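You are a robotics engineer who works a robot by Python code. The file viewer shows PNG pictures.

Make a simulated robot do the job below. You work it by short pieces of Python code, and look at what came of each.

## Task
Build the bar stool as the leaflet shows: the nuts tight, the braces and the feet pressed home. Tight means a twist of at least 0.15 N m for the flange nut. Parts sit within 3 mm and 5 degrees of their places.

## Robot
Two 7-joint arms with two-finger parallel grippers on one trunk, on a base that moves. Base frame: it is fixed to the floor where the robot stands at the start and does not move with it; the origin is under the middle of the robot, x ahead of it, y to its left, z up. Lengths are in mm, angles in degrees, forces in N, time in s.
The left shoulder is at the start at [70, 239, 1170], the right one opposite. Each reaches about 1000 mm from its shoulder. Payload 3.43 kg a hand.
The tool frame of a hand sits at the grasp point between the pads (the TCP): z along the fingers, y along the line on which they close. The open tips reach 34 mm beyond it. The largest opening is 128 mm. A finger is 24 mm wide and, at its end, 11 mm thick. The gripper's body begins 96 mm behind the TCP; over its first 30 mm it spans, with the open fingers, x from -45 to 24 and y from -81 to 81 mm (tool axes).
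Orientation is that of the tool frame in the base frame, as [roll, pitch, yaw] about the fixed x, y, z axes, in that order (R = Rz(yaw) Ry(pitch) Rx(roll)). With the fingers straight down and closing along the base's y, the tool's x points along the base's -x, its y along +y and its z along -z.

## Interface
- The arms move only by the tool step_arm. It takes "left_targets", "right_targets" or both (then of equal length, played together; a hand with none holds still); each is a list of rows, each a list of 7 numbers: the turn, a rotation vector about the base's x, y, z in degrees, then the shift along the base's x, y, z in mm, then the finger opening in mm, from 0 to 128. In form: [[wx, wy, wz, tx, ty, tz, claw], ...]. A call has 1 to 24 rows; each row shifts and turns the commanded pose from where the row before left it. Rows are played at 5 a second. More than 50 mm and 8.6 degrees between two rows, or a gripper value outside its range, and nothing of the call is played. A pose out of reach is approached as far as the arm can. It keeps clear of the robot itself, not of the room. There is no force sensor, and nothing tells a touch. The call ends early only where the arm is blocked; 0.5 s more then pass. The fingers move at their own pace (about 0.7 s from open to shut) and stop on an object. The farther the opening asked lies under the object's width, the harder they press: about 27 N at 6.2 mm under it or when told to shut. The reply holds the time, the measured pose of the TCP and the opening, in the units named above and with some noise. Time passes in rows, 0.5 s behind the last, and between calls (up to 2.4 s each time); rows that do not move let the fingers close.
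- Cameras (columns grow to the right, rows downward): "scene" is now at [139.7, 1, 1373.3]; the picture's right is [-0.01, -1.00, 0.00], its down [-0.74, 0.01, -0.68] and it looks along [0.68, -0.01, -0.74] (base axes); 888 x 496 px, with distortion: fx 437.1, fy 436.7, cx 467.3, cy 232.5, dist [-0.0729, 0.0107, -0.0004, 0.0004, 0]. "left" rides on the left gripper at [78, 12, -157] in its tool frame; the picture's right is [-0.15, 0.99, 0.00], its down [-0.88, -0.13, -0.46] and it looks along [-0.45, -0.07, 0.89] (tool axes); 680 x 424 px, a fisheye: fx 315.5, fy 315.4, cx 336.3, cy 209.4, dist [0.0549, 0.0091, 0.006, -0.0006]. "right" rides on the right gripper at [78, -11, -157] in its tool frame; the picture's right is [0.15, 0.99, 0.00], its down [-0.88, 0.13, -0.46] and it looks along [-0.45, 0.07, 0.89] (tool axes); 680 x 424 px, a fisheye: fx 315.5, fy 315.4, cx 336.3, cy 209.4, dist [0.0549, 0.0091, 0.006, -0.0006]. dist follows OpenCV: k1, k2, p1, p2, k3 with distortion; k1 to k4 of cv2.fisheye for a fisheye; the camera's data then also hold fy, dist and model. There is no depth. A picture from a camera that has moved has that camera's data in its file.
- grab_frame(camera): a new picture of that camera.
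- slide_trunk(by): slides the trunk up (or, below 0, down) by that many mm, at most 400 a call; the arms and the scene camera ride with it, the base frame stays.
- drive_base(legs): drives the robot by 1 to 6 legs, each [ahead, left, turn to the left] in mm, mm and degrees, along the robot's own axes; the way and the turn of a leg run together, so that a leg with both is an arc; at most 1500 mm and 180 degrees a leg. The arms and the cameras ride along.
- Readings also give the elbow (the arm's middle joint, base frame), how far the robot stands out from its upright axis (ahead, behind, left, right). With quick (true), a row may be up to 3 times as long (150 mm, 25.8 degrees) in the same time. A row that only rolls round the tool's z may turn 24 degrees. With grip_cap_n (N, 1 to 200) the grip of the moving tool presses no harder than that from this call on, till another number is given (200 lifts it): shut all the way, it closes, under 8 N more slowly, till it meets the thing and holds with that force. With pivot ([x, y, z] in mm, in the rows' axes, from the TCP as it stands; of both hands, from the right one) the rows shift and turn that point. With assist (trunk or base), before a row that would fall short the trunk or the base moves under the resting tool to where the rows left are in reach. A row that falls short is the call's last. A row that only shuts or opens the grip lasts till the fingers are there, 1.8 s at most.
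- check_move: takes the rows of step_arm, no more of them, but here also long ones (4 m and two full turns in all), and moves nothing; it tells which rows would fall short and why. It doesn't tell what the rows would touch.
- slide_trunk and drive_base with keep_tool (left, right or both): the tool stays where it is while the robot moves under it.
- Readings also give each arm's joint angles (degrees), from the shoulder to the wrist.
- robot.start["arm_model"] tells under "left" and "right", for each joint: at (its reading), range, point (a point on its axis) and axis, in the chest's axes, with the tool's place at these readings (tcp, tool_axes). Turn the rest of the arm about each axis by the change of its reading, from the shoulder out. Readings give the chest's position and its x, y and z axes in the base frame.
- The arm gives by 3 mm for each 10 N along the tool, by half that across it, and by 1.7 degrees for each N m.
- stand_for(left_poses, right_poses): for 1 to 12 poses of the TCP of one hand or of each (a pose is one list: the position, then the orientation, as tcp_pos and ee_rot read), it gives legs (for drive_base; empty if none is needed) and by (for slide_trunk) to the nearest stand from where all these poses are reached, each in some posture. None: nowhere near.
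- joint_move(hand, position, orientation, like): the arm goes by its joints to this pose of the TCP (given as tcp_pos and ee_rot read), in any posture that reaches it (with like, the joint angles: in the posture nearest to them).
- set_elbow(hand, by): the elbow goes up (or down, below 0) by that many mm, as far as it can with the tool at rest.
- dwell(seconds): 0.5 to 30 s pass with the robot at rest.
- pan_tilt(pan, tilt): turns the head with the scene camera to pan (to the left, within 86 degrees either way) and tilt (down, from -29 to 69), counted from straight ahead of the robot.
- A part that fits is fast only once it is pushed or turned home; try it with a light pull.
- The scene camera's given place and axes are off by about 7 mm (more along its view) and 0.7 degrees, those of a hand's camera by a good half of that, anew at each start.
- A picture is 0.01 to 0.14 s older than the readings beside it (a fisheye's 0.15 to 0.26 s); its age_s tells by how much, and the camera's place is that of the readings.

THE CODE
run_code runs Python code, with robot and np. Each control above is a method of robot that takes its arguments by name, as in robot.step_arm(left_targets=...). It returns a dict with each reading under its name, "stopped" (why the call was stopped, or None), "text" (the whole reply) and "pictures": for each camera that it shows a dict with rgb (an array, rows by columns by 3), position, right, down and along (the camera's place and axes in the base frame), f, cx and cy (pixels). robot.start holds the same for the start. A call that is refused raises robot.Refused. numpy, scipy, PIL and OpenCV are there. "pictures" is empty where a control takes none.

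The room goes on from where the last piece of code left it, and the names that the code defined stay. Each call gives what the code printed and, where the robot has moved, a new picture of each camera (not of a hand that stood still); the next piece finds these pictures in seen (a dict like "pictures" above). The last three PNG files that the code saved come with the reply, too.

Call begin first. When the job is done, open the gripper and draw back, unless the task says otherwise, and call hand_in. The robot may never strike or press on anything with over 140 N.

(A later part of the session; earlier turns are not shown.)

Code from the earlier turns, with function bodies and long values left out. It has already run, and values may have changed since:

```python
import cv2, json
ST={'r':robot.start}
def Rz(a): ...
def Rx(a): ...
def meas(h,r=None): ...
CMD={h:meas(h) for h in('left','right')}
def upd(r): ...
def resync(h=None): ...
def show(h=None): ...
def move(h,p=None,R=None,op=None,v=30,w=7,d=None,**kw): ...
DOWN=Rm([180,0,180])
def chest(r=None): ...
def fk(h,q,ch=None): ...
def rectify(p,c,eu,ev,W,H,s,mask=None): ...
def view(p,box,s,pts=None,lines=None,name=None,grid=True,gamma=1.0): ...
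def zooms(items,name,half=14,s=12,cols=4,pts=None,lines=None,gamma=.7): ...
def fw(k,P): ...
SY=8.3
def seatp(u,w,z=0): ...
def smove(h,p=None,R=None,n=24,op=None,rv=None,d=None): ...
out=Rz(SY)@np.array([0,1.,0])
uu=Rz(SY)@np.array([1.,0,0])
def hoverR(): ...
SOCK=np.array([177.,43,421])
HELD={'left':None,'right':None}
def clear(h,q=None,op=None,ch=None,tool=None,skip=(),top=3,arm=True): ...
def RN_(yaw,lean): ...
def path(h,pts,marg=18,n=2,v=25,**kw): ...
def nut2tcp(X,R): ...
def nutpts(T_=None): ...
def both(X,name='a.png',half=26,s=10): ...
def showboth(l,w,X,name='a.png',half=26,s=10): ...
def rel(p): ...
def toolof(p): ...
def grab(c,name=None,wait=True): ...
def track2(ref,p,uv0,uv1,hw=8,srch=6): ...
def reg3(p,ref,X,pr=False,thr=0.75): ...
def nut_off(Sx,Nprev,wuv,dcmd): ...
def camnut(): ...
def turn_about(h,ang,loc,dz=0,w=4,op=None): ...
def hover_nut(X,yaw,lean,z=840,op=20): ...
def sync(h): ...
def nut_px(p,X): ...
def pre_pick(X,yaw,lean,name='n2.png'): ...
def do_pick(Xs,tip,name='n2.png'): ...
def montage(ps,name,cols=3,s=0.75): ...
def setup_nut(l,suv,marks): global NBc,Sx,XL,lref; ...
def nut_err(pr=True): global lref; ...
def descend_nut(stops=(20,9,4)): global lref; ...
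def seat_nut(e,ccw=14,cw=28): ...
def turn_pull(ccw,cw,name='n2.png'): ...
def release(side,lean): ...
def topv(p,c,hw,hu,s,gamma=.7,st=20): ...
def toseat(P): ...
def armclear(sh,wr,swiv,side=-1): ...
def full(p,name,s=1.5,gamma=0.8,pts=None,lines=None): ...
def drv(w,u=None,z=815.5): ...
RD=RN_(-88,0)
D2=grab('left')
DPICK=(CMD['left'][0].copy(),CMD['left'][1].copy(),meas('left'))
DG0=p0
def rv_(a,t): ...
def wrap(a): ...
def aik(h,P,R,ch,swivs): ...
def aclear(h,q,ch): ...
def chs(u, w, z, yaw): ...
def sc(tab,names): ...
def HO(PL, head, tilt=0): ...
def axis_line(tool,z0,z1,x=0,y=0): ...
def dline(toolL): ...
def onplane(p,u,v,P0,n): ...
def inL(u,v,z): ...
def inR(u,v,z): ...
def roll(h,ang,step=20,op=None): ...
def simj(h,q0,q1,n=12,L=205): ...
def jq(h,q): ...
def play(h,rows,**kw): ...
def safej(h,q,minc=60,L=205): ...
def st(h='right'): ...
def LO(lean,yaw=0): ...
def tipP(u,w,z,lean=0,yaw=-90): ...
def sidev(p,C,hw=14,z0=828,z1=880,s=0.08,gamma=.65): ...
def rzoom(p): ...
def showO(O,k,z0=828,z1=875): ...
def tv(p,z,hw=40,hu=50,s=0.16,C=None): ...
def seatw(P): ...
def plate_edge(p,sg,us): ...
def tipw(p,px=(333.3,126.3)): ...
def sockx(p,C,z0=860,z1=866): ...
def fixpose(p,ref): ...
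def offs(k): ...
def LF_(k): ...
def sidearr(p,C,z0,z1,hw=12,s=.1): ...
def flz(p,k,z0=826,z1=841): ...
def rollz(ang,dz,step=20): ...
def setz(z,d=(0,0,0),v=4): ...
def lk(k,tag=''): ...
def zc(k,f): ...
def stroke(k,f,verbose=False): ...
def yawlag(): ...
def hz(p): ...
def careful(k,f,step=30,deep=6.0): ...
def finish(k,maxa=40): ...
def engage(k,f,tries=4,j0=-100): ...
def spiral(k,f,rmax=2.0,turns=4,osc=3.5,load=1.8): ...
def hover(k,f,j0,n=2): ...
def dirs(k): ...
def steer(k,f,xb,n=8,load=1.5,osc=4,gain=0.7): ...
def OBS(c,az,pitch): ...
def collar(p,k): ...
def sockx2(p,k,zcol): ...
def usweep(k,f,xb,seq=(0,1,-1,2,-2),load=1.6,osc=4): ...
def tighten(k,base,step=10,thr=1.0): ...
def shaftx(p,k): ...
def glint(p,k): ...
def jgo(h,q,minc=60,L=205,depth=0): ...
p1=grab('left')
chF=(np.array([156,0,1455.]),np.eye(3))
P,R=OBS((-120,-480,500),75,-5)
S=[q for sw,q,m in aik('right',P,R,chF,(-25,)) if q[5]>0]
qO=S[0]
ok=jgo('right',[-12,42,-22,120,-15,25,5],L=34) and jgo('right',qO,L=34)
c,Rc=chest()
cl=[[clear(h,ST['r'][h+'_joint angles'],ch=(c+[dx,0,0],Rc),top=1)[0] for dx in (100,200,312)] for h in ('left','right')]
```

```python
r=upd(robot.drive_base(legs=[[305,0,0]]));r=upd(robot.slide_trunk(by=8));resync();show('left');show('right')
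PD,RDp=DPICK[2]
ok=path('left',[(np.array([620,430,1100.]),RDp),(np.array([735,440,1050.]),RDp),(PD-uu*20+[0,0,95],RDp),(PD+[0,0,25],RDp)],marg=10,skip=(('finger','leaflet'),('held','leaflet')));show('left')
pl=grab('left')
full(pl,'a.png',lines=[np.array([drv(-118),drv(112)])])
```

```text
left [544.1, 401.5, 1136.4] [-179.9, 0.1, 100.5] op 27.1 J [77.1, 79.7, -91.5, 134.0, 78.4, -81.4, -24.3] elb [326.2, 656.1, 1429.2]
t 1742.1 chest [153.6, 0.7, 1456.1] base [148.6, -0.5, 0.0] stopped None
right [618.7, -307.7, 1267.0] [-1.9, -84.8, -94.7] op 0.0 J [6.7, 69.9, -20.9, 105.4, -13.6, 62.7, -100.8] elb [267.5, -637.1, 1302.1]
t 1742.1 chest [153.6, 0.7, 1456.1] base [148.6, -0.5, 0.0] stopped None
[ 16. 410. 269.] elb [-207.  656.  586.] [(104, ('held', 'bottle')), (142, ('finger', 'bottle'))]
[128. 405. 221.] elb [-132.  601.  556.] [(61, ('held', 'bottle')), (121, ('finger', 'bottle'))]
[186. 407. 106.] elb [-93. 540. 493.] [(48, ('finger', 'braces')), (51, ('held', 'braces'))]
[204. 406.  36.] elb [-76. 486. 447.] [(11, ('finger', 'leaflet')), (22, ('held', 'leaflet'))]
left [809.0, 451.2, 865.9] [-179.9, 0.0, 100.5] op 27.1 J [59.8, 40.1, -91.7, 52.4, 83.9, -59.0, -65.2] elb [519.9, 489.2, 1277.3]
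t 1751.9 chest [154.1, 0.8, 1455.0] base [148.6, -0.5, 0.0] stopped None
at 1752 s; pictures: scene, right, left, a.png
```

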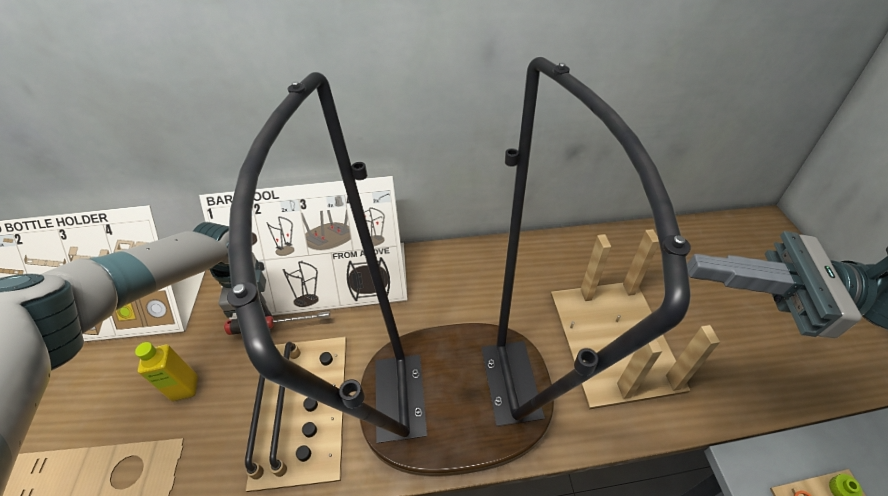

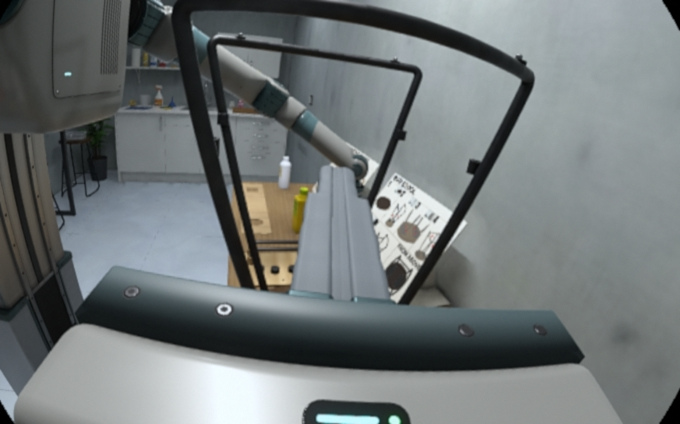

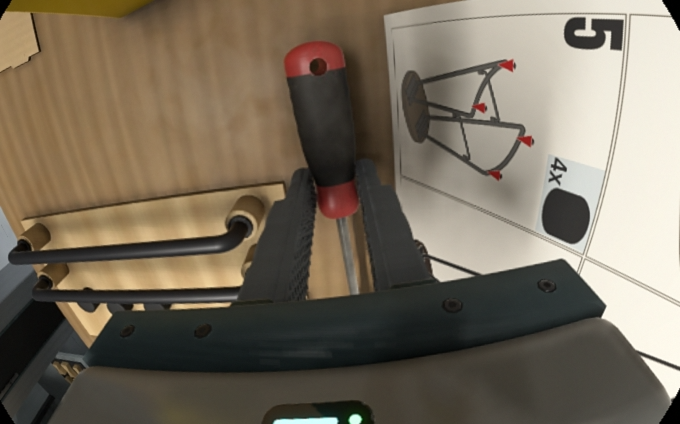

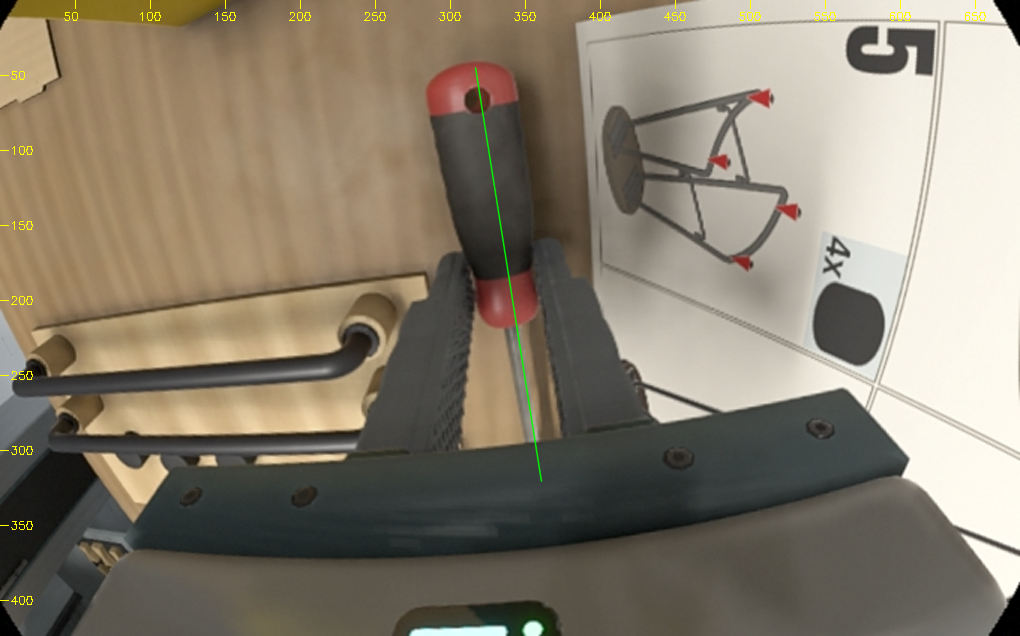

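```python
smove('left',d=[0,0,-25.6],n=10);show('left')
play('left',[[0,0,0,0,0,0,37]]*4);p1=grab('left')
move('left',d=[0,0,55],v=12);HELD['left']=None;p2=grab('left');show('left')
montage([view(p,(240,20,420,300),2.6,gamma=.7) for p in (DG0,p1,D2,p2)],'a.png',4,1)
```

```text
left [811.4, 452.4, 840.8] [-179.8, 0.0, 100.5] op 27.1 J [57.5, 37.0, -90.5, 45.8, 84.8, -57.5, -69.1] elb [526.2, 472.0, 1260.6]
t 1755.4 chest [154.4, 0.6, 1455.0] base [148.6, -0.5, 0.0] stopped None
left [811.9, 453.6, 895.4] [-179.8, 0.0, 100.5] op 36.9 J [62.2, 42.4, -92.1, 57.0, 83.5, -61.4, -63.0] elb [517.1, 505.4, 1296.7]
t 1759.0 chest [155.0, -0.5, 1457.4] base [148.6, -0.5, 0.0] stopped None
at 1759 s; pictures: scene, left, a.png
```

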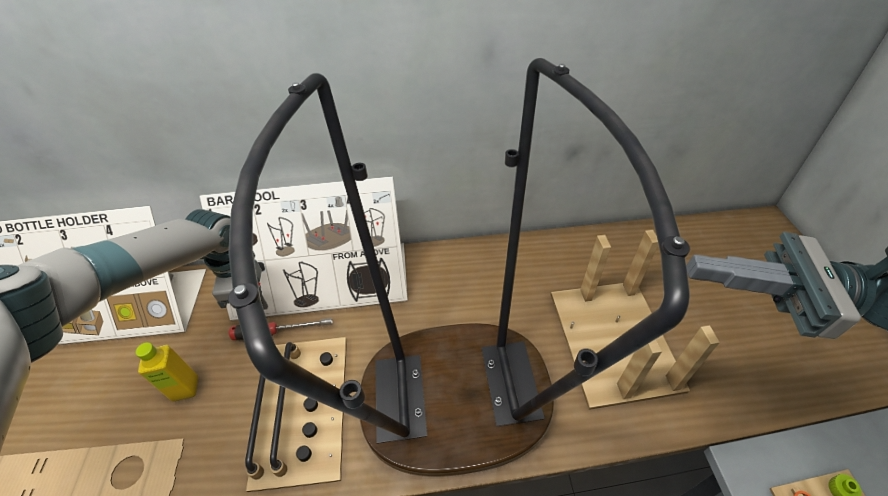

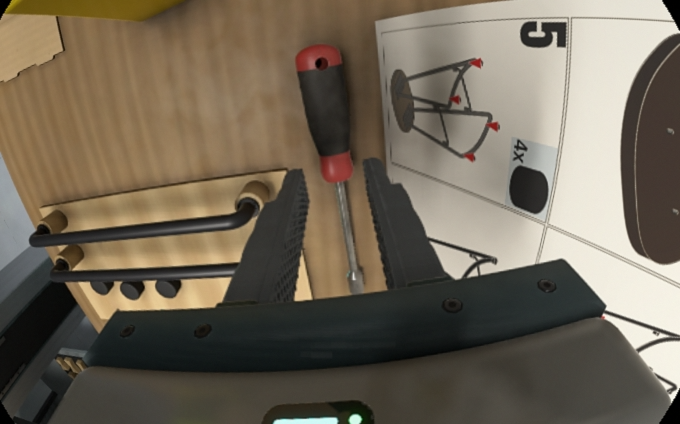

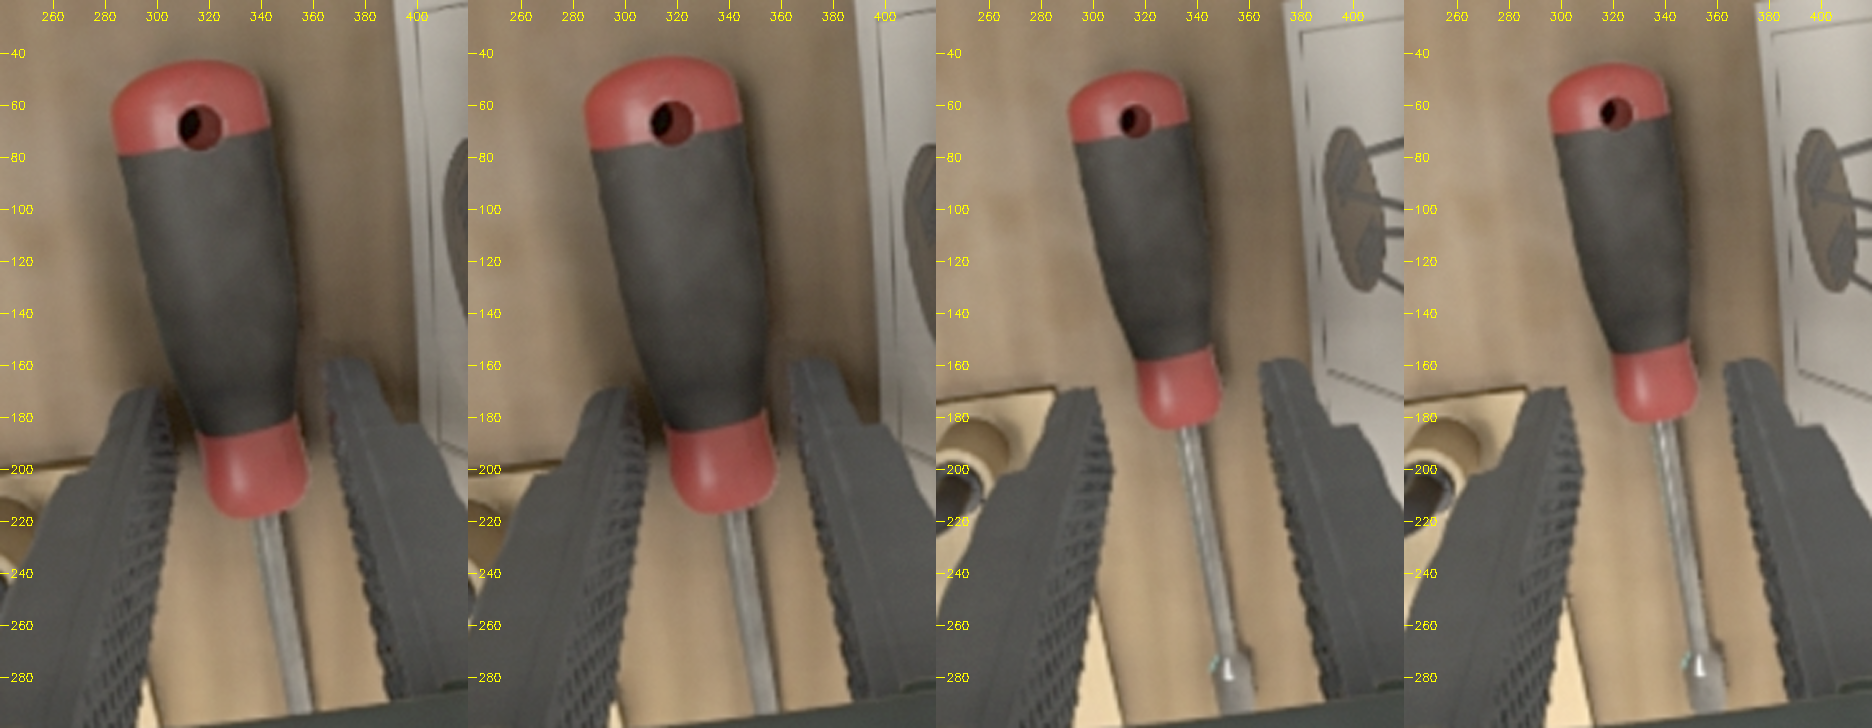

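```python
resync('left')
ok=path('left',[(np.array([760,430,960.]),RN_(-88,0))],marg=15);B0=grab('left')
ok=path('left',[(np.array([640,420,960.]),RN_(-88,0))],marg=15);B1_=grab('left')
ok=path('left',[(np.array([640,375,960.]),RN_(-45,0)),(np.array([640,362,940.]),RN_(0,0))],marg=15);B2=grab('left');st('left')
full(B0,'a.png');full(B1_,'b.png')
```

```text
[155. 392. 131.] elb [-103.  564.  514.] [(69, ('finger', 'braces')), (97, ('finger', 'leaflet'))]
[ 33. 397. 131.] elb [-170.  620.  526.] [(69, ('finger', 'braces')), (116, ('finger', 'bottle'))]
[ 22. 350. 130.] elb [-157.  607.  506.] [(69, ('finger', 'braces')), (141, ('body', 'bottle'))]
[ 22. 342. 109.] elb [-157.  599.  480.] [(48, ('finger', 'braces')), (138, ('body', 'bottle'))]
J [ 54  59 -88 106  63 -69  60] elb [ 424  590 1310] tcp [638.2, 361.3, 939.4] [-180.0, -0.1, -172.0] ch 1456.7
at 1772 s; pictures: scene, left, a.png, b.png
```

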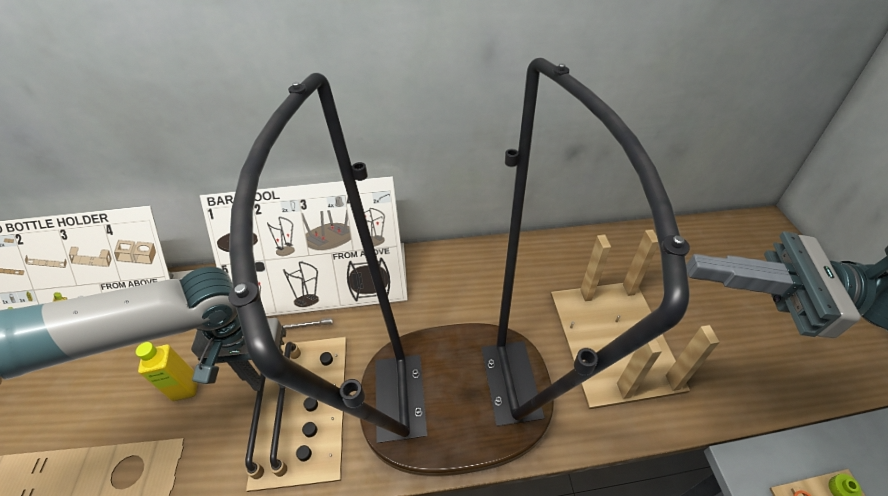

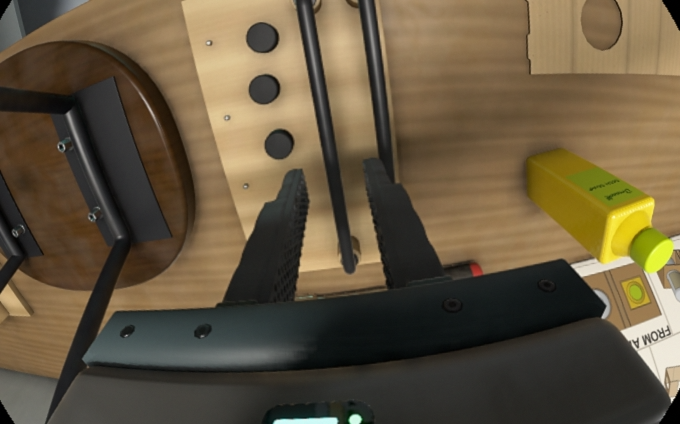

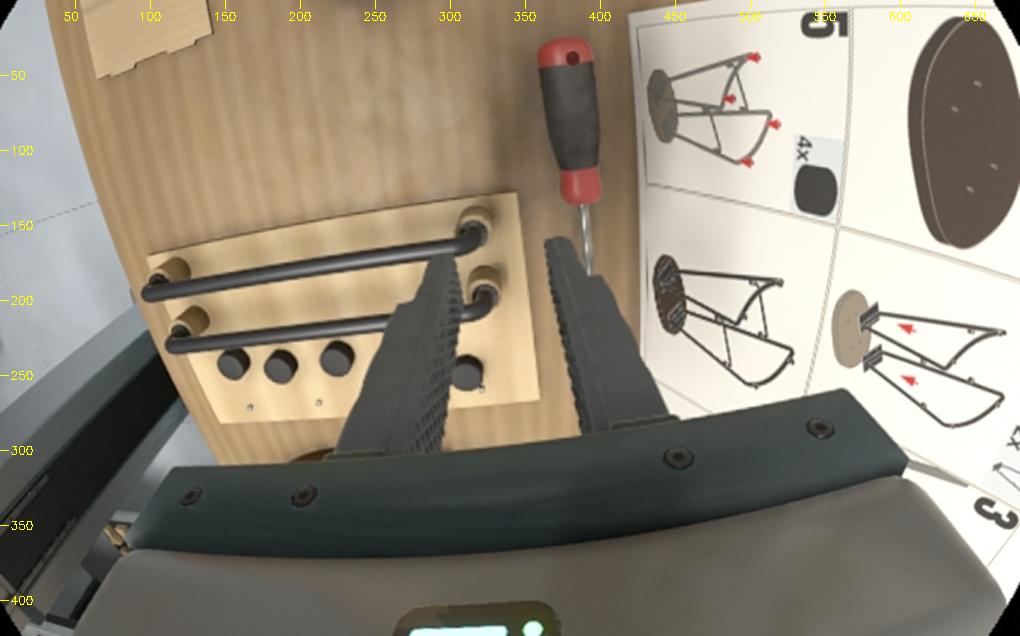

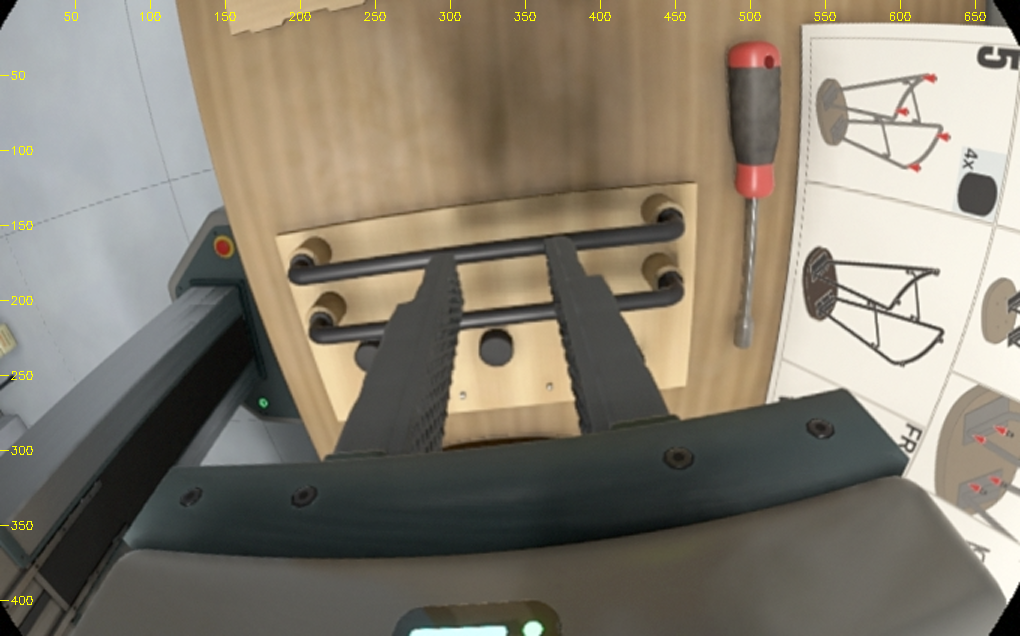

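```python
def planev(p,c,eu,hw,hz,s,gamma=.7,st=10):
    W,H=int(2*hw/s),int(2*hz/s);im=rectify(p,np.array(c,float),eu,np.array([0,0,-1.]),W,H,s);im=(255*(im/255.)**gamma).astype(np.uint8).copy()
    for k in range(-int(hw//st)*st,int(hw)+1,st):
        a=int(W/2+k/s);cv2.line(im,(a,0),(a,8),(255,255,0));cv2.putText(im,str(k),(a-10,20),0,.33,(255,255,0))
    for z in range(int((c[2]-hz)//st+1)*st,int(c[2]+hz)+1,st):
        a=int(H/2-(z-c[2])/s);cv2.line(im,(0,a),(8,a),(255,255,0));cv2.putText(im,str(z),(10,a+4),0,.33,(255,255,0))
    cv2.drawMarker(im,(W//2,H//2),(0,255,0),cv2.MARKER_CROSS,9,1);return im
b1=np.array([637.7,359.7,0]);b2=np.array([631.7,402,0]);print(toseat(b1).round(1),toseat(b2).round(1))
ims=[planev(p,[b[0],b[1],840],uu,150,40,.2) for b,p in((b1,B0),(b1,B1_),(b2,B1_))]
montage(ims,'a.png',1,1)
montage([topv(p,[b1[0],b1[1],z],60,150,.3,st=10) for p,z in ((B1_,828),(B2,828),(B1_,857),(B2,857))],'b.png',4,1)
```

```text
[  21.4  340.4 -830.3] [  21.6  383.2 -830.3]
at 1772 s; pictures: a.png, b.png
```

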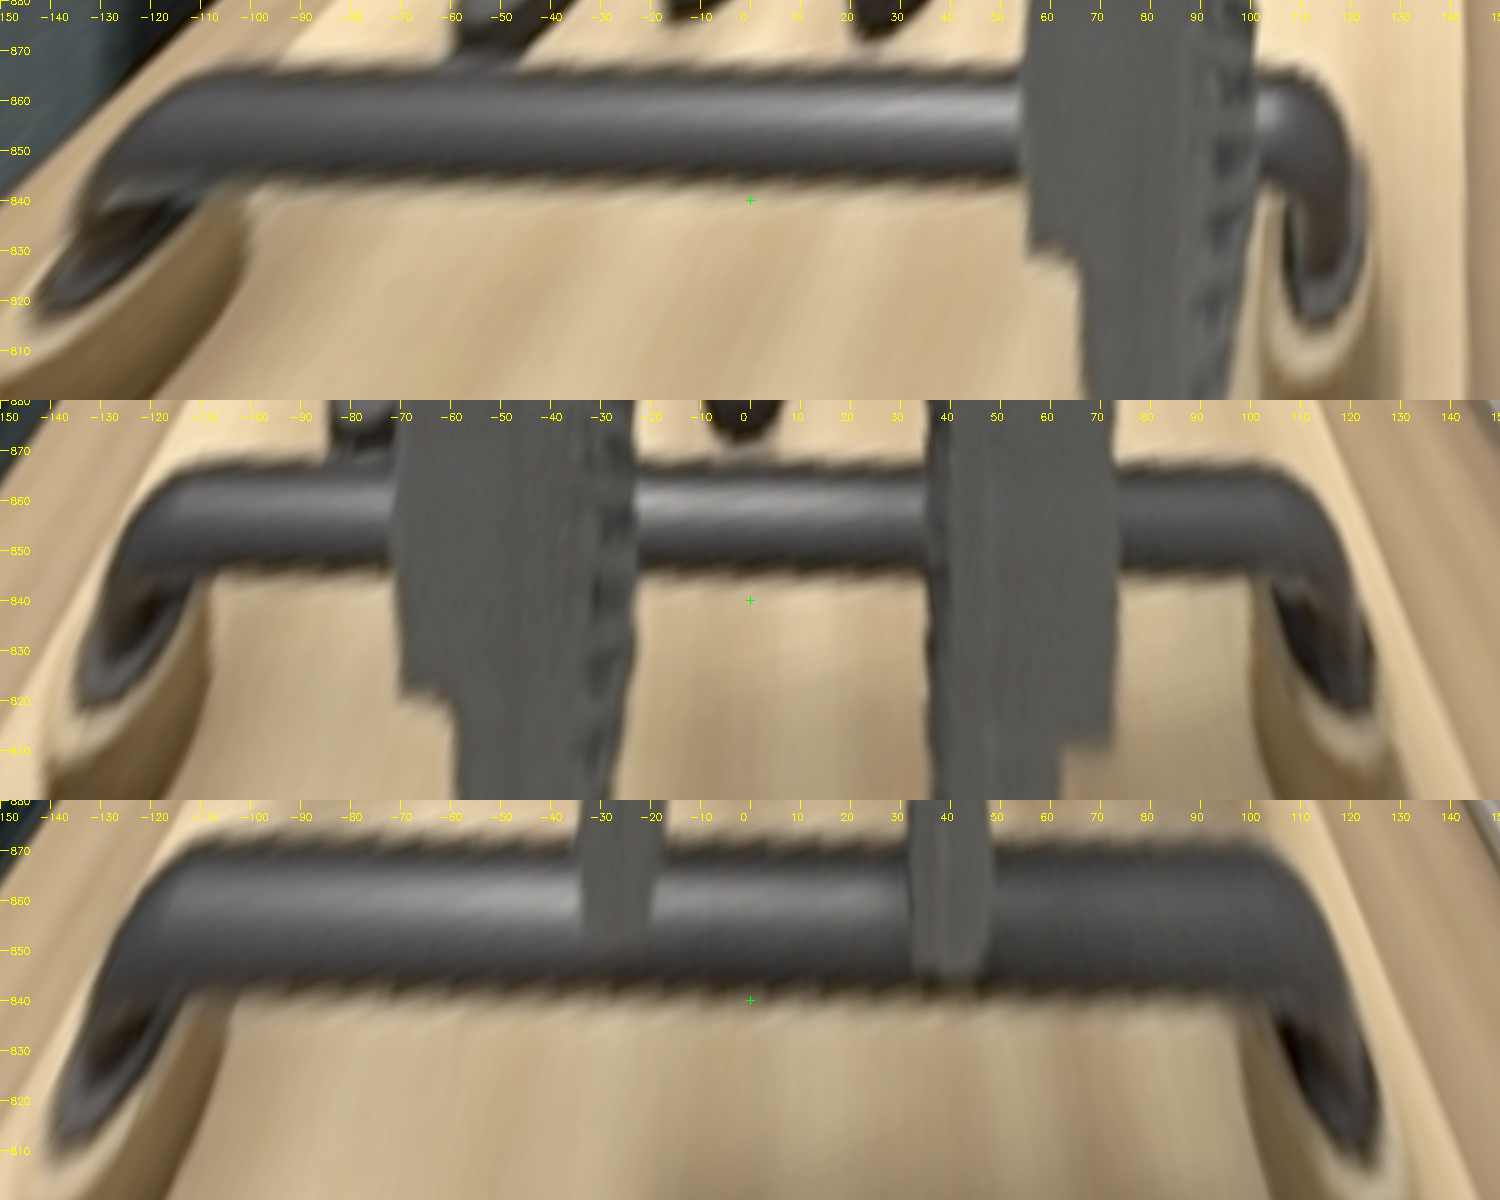

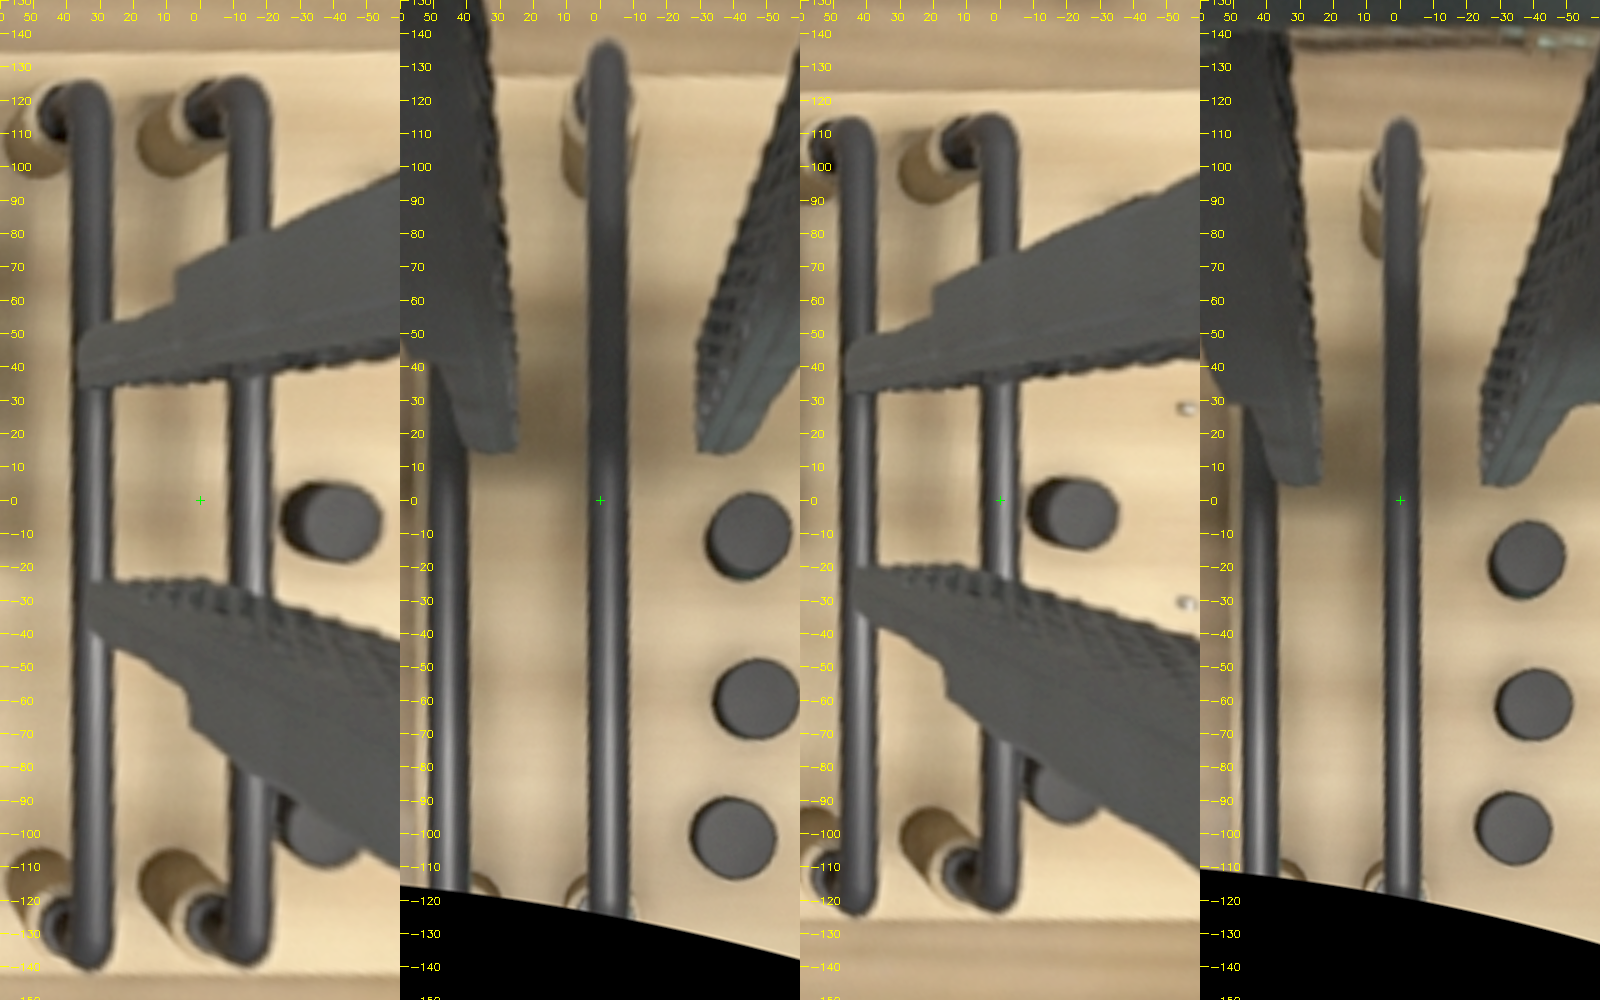

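```python
def at(b,u,w,z): return np.array([b[0],b[1],z])+uu*u+out*w
G1=at(b1,-21,-0.7,879);RB=RN_(0,0)
print(CMD['left'][0].round(1),meas('left')[0].round(1))
move('left',G1+[0,0,35],RB,op=30,v=15);p1=grab('left')
move('left',G1,RB,op=30,v=10);p2=grab('left');show('left')
montage([view(p,(270,0,400,300),3,gamma=.7) for p in (p1,p2)],'a.png',2,1)
```

```text
[640. 362. 940.] [638.2 361.3 939.4]
left [617.1, 353.4, 876.3] [179.9, -0.2, -172.0] op 30.0 J [48.2, 55.9, -88.7, 102.5, 57.6, -63.8, 62.2] elb [420.9, 577.7, 1279.2]
t 1775.4 chest [154.2, 0.2, 1456.7] base [148.6, -0.5, 0.0] stopped None
at 1775 s; pictures: scene, left, a.png
```

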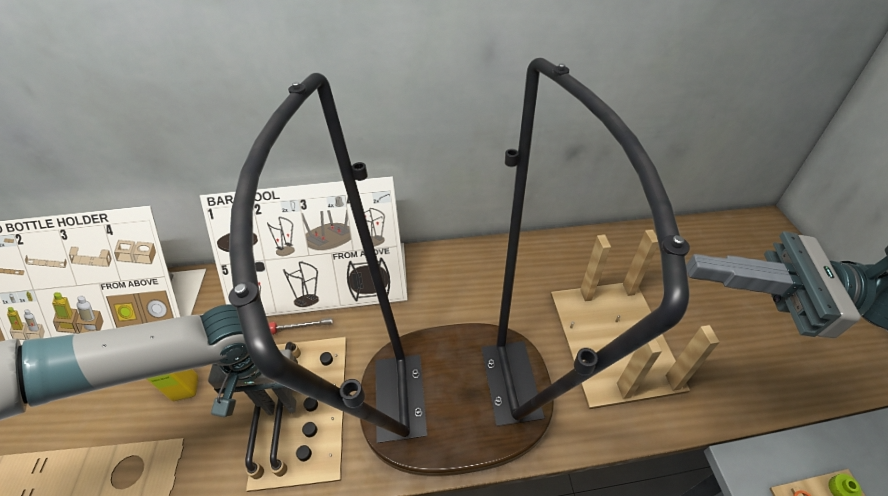

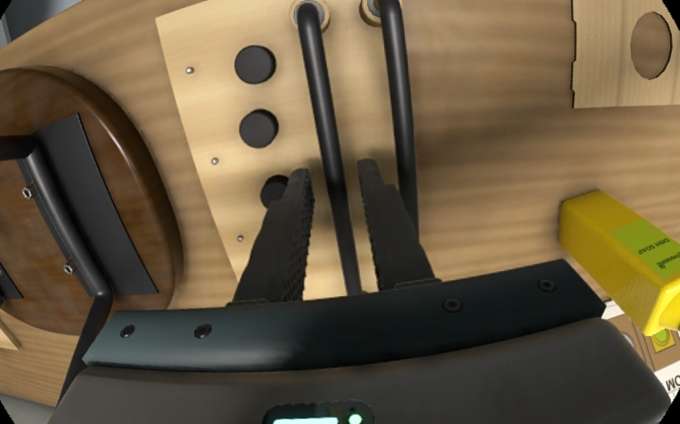

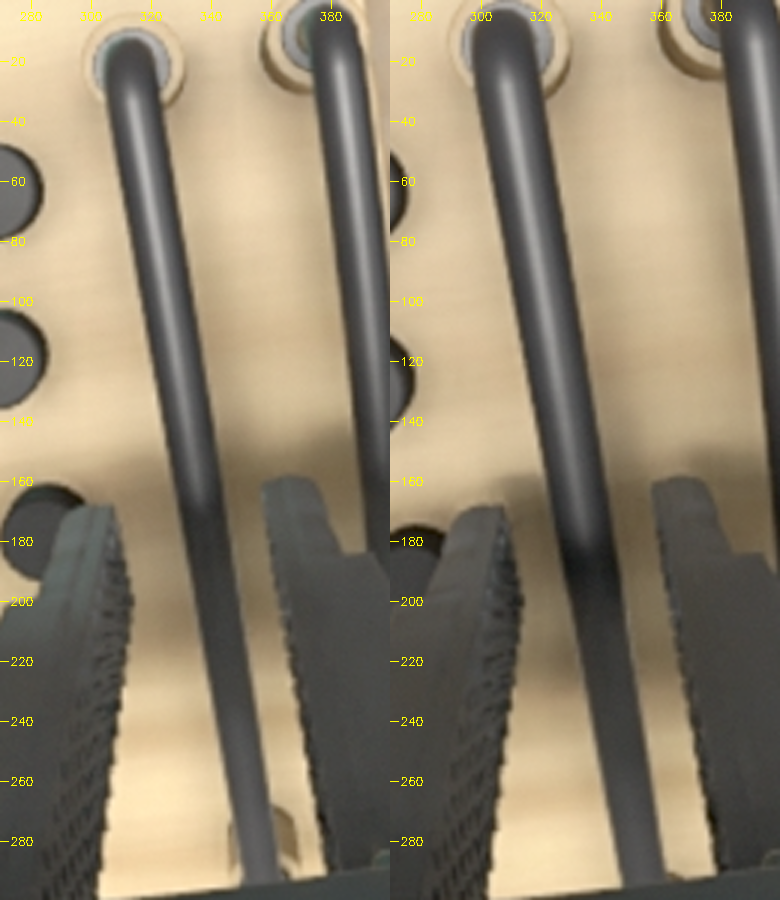

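```python
move('left',d=-uu*7+out*0.8+[0,0,1.5],v=4);p0=grab('left')
play('left',[[0,0,0,0,0,0,18]]*2+[[0,0,0,0,0,0,0]]*4);show('left');p1=grab('left');BG=meas('left')
smove('left',d=[0,0,14],n=8);p2=grab('left')
smove('left',d=[0,0,36],n=10);p3=grab('left');show('left')
montage([view(p,(270,0,400,300),3,gamma=.7) for p in (p0,p1,p2,p3)],'a.png',4,1)
```

```text
left [608.4, 353.1, 881.0] [179.9, -0.2, -172.0] op 11.0 J [47.9, 56.5, -88.7, 104.0, 57.1, -64.2, 63.0] elb [413.0, 577.9, 1281.3]
t 1778.3 chest [154.1, 0.2, 1456.8] base [148.6, -0.5, 0.0] stopped None
left [608.4, 355.1, 929.6] [179.9, 0.0, -172.0] op 11.0 J [51.7, 59.8, -88.1, 110.5, 59.5, -68.4, 64.4] elb [410.3, 591.8, 1305.6]
t 1784.1 chest [154.4, 0.4, 1456.3] base [148.6, -0.5, 0.0] stopped None
at 1784 s; pictures: scene, left, a.png
```

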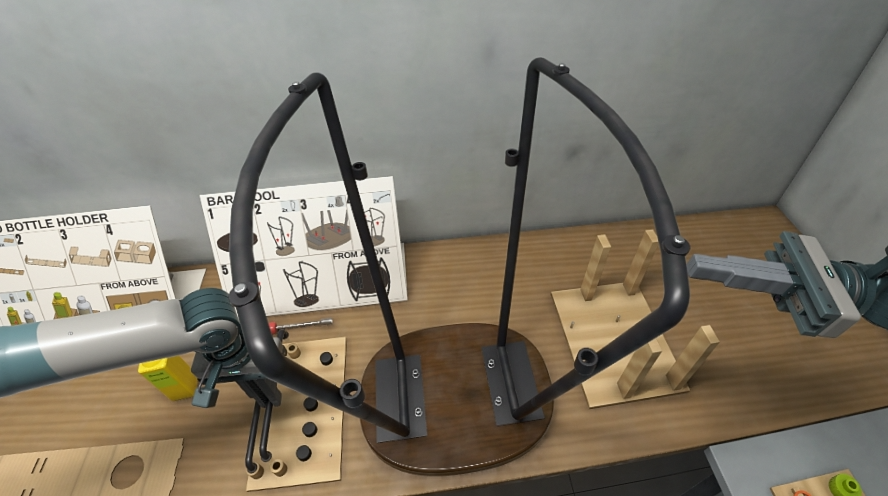

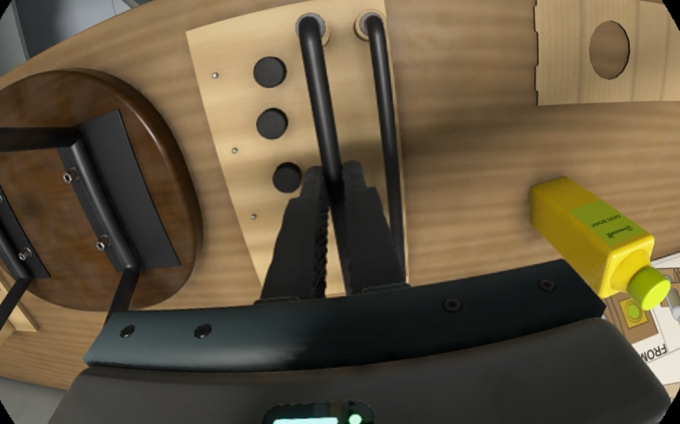

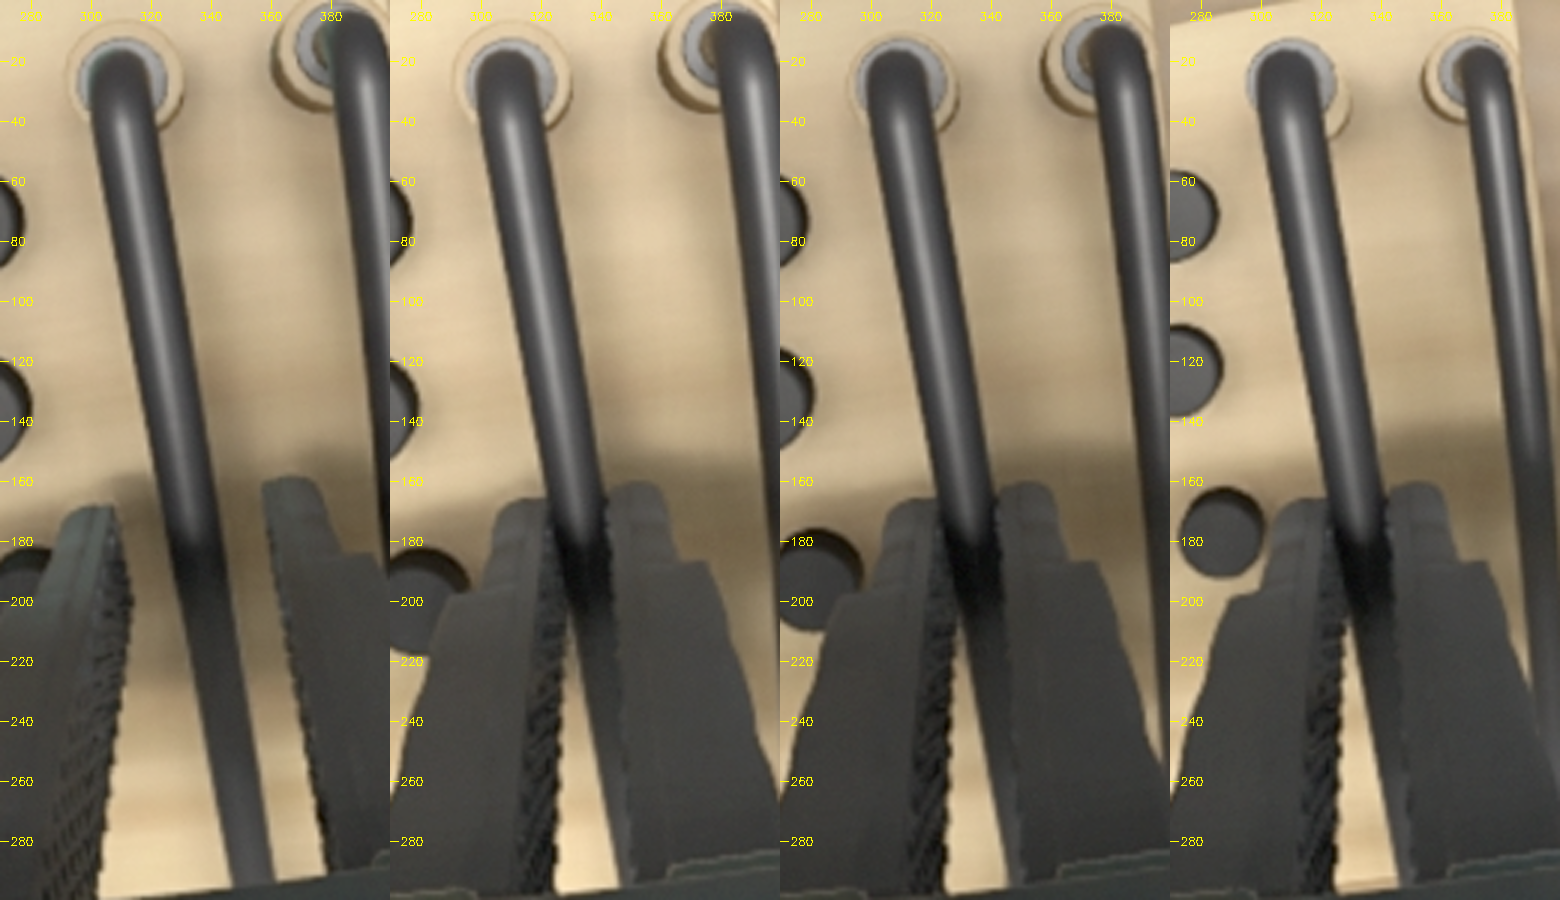

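```python
BRH=[((-140,0,23.5),(89,0,23.5),7),((94,0,28),(94,0,66),9),((-145,0,28),(-145,0,66),9)];HELD['left']=BRH
def BR(yaw,lean=0): return Rz(SY+yaw)@Rx(lean)@DOWN
cands=[(seatp(0,360,300),BR(-20)),(seatp(0,370,500),BR(-45)),(seatp(0,370,680),BR(-60)),(seatp(0,370,670),BR(-60,-25)),(seatp(10,200,680),BR(-75,-25)),(seatp(20,25,670),BR(-90,-25)),(seatp(20,25,670),BR(-90,0)),(seatp(60,25,560),BR(-90,0)),(seatp(120,25,520),BR(-90)),(seatp(177,25,512),BR(-90)),(seatp(177,25,484),BR(-90)),(seatp(-177,25,484),BR(-90))]
for P,R in cands:
    print(toseat(P).round(),(Rz(-SY)@R[:,2]).round(2))
    for sw,q,m in aik('left',P,R,chest(),(0,15,30)):
        if q[5]<0 and q[0]>0: print('    ',sw,q.round().astype(int).tolist(),round(m),clear('left',q,11,tool=(P,R),top=2))
```

```text
[ -0. 360. 300.] [ 0.  0. -1.]
     0 [68, 70, -79, 124, 78, -86, 42] 20 [(94, ('wrist', 'frame1')), (104, ('fore', 'frame1'))]
     15 [100, 68, -118, 124, 82, -72, 44] 20 [(94, ('wrist', 'frame1')), (104, ('fore', 'frame1'))]
     30 [120, 60, -145, 124, 86, -58, 46] 2 [(95, ('wrist', 'frame1')), (104, ('fore', 'frame1'))]
[ -0. 370. 500.] [ 0.  0. -1.]
     0 [118, 70, -105, 122, 104, -94, 15] 21 [(97, ('body', 'frame1')), (100, ('held', 'frame1'))]
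     15 [144, 64, -138, 122, 109, -81, 11] 9 [(97, ('body', 'frame1')), (100, ('held', 'frame1'))]
[ -0. 370. 680.] [ 0.  0. -1.]
     0 [144, 61, -114, 108, 121, -105, -6] 10 [(48, ('held', 'frame1')), (158, ('finger', 'frame1'))]
     15 [161, 54, -138, 108, 127, -94, -14] 9 [(48, ('held', 'frame1')), (158, ('finger', 'frame1'))]
[ -0. 370. 670.] [-0.37 -0.21 -0.91]
     0 [134, 60, -112, 94, 137, -112, -11] 3 [(35, ('held', 'frame1')), (153, ('finger', 'frame1'))]
     15 [149, 55, -136, 94, 143, -104, -21] 11 [(35, ('held', 'frame1')), (153, ('finger', 'frame1'))]
[ 10. 200. 680.] [-0.41 -0.11 -0.91]
     0 [118, 42, -91, 92, 138, -110, -5] 5 [(68, ('finger', 'frame1')), (77, ('held', 'frame1'))]
     15 [131, 40, -111, 92, 145, -103, -15] 12 [(68, ('finger', 'frame1')), (77, ('held', 'frame1'))]
     30 [141, 35, -129, 92, 152, -97, -25] 12 [(68, ('finger', 'frame1')), (77, ('held', 'frame1'))]
[ 20.  25. 670.] [-0.42  0.   -0.91]
     0 [111, 17, -83, 77, 133, -113, -9] 2 [(77, ('held', 'frame2')), (78, ('held', 'frame1'))]
     15 [119, 17, -98, 77, 141, -106, -17] 9 [(77, ('held', 'frame2')), (78, ('held', 'frame1'))]
     30 [128, 15, -113, 77, 150, -100, -26] 14 [(77, ('held', 'frame2')), (78, ('held', 'frame1'))]
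[ 20.  25. 670.] [ 0. -0. -1.]
     0 [113, 20, -78, 94, 114, -107, -2] 8 [(74, ('held', 'frame2')), (75, ('held', 'frame1'))]
     15 [124, 21, -94, 94, 122, -96, -8] 19 [(74, ('held', 'frame2')), (75, ('held', 'frame1'))]
     30 [134, 19, -108, 94, 131, -86, -15] 29 [(74, ('held', 'frame2')), (75, ('held', 'frame1'))]
[ 60.  25. 560.] [ 0. -0. -1.]
     0 [104, 22, -83, 97, 105, -100, -5] 15 [(68, ('held', 'frame2')), (69, ('held', 'frame1'))]
     15 [115, 22, -99, 97, 113, -88, -9] 27 [(68, ('held', 'frame2')), (69, ('held', 'frame1'))]
     30 [125, 19, -114, 97, 122, -77, -15] 33 [(68, ('held', 'frame2')), (69, ('held', 'frame1'))]
[120.  25. 520.] [ 0. -0. -1.]
     0 [101, 21, -86, 87, 99, -98, -14] 17 [(40, ('held', 'frame1')), (40, ('held', 'frame2'))]
     15 [110, 20, -101, 87, 109, -87, -17] 28 [(40, ('held', 'frame1')), (40, ('held', 'frame2'))]
     30 [120, 17, -116, 87, 120, -77, -22] 31 [(40, ('held', 'frame1')), (40, ('held', 'frame2'))]
[177.  25. 512.] [ 0. -0. -1.]
     0 [100, 18, -87, 74, 97, -98, -24] 17 [(-6, ('held', 'frame1')), (-6, ('held', 'frame2'))]
     15 [108, 17, -102, 74, 108, -88, -26] 27 [(-6, ('held', 'frame1')), (-6, ('held', 'frame2'))]
     30 [116, 14, -117, 74, 120, -79, -30] 30 [(-6, ('held', 'frame1')), (-6, ('held', 'frame2'))]
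[177.  25. 484.] [ 0. -0. -1.]
     0 [97, 18, -88, 76, 96, -96, -23] 19 [(-20, ('held', 'frame2')), (-19, ('held', 'frame1'))]
     15 [106, 17, -103, 76, 107, -86, -25] 29 [(-20, ('held', 'frame2')), (-19, ('held', 'frame1'))]
     30 [114, 14, -118, 76, 118, -77, -29] 29 [(-20, ('held', 'frame2')), (-19, ('held', 'frame1'))]
[-177.   25.  484.] [ 0. -0. -1.]
     0 [99, 16, -80, 136, 105, -92, 40] 8 [(-20, ('held', 'frame2')), (-19, ('held', 'frame1'))]
     15 [112, 17, -92, 136, 108, -78, 35] 8 [(-20, ('held', 'frame2')), (-19, ('held', 'frame1'))]
     30 [124, 15, -104, 136, 111, -64, 30] 8 [(-20, ('held', 'frame2')), (-19, ('held', 'frame1'))]
at 1784 s; pictures: none, as the robot has not moved
```

```python
P,R=OBS((10,-370,505),62,-8);ok=path('right',[(P-R[:,2]*60,R),(P,R)],marg=30);st()
pr=grab('right');ps=grab('scene')
SK={n:fw(k,SOCK*[s,1,1]) for n,k,s in (('a',1,-1),('b',1,1),('c',2,-1),('d',2,1))}
SK={('L' if toseat(v)[1]>0 else 'R')+('F' if toseat(v)[0]>0 else 'N'):v for v in SK.values()}
print({k:toseat(v).round(1) for k,v in SK.items()})
zooms([(ps,SK[k]) for k in ('LF','RF','LN','RN')]+[(pr,SK[k]) for k in ('LF','RF','LN','RN')],'a.png',half=24,s=9,cols=4,pts=np.array([SK[k]+[0,0,11] for k in SK]),gamma=.55)
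```

```text
[  49. -271.  442.] elb [-395. -548.  402.] [(103, ('finger', 'frame2')), (158, ('body', 'frame2'))]
[  77. -218.  448.] elb [-357. -532.  395.] [(83, ('finger', 'frame2')), (118, ('body', 'frame2'))]
J [ 30  50 -36 101 -29  39 -88] elb [ 389 -558 1225] tcp [773.2, -185.2, 1277.9] [-1.4, -82.3, -108.0] ch 1457.3
{'LN': array([-177. ,  120.7,  423. ]), 'LF': array([177. , 120.7, 423. ]), 'RF': array([ 177. , -120.7,  423. ]), 'RN': array([-177. , -120.7,  423. ])}
at 1791 s; pictures: scene, right, a.png
```

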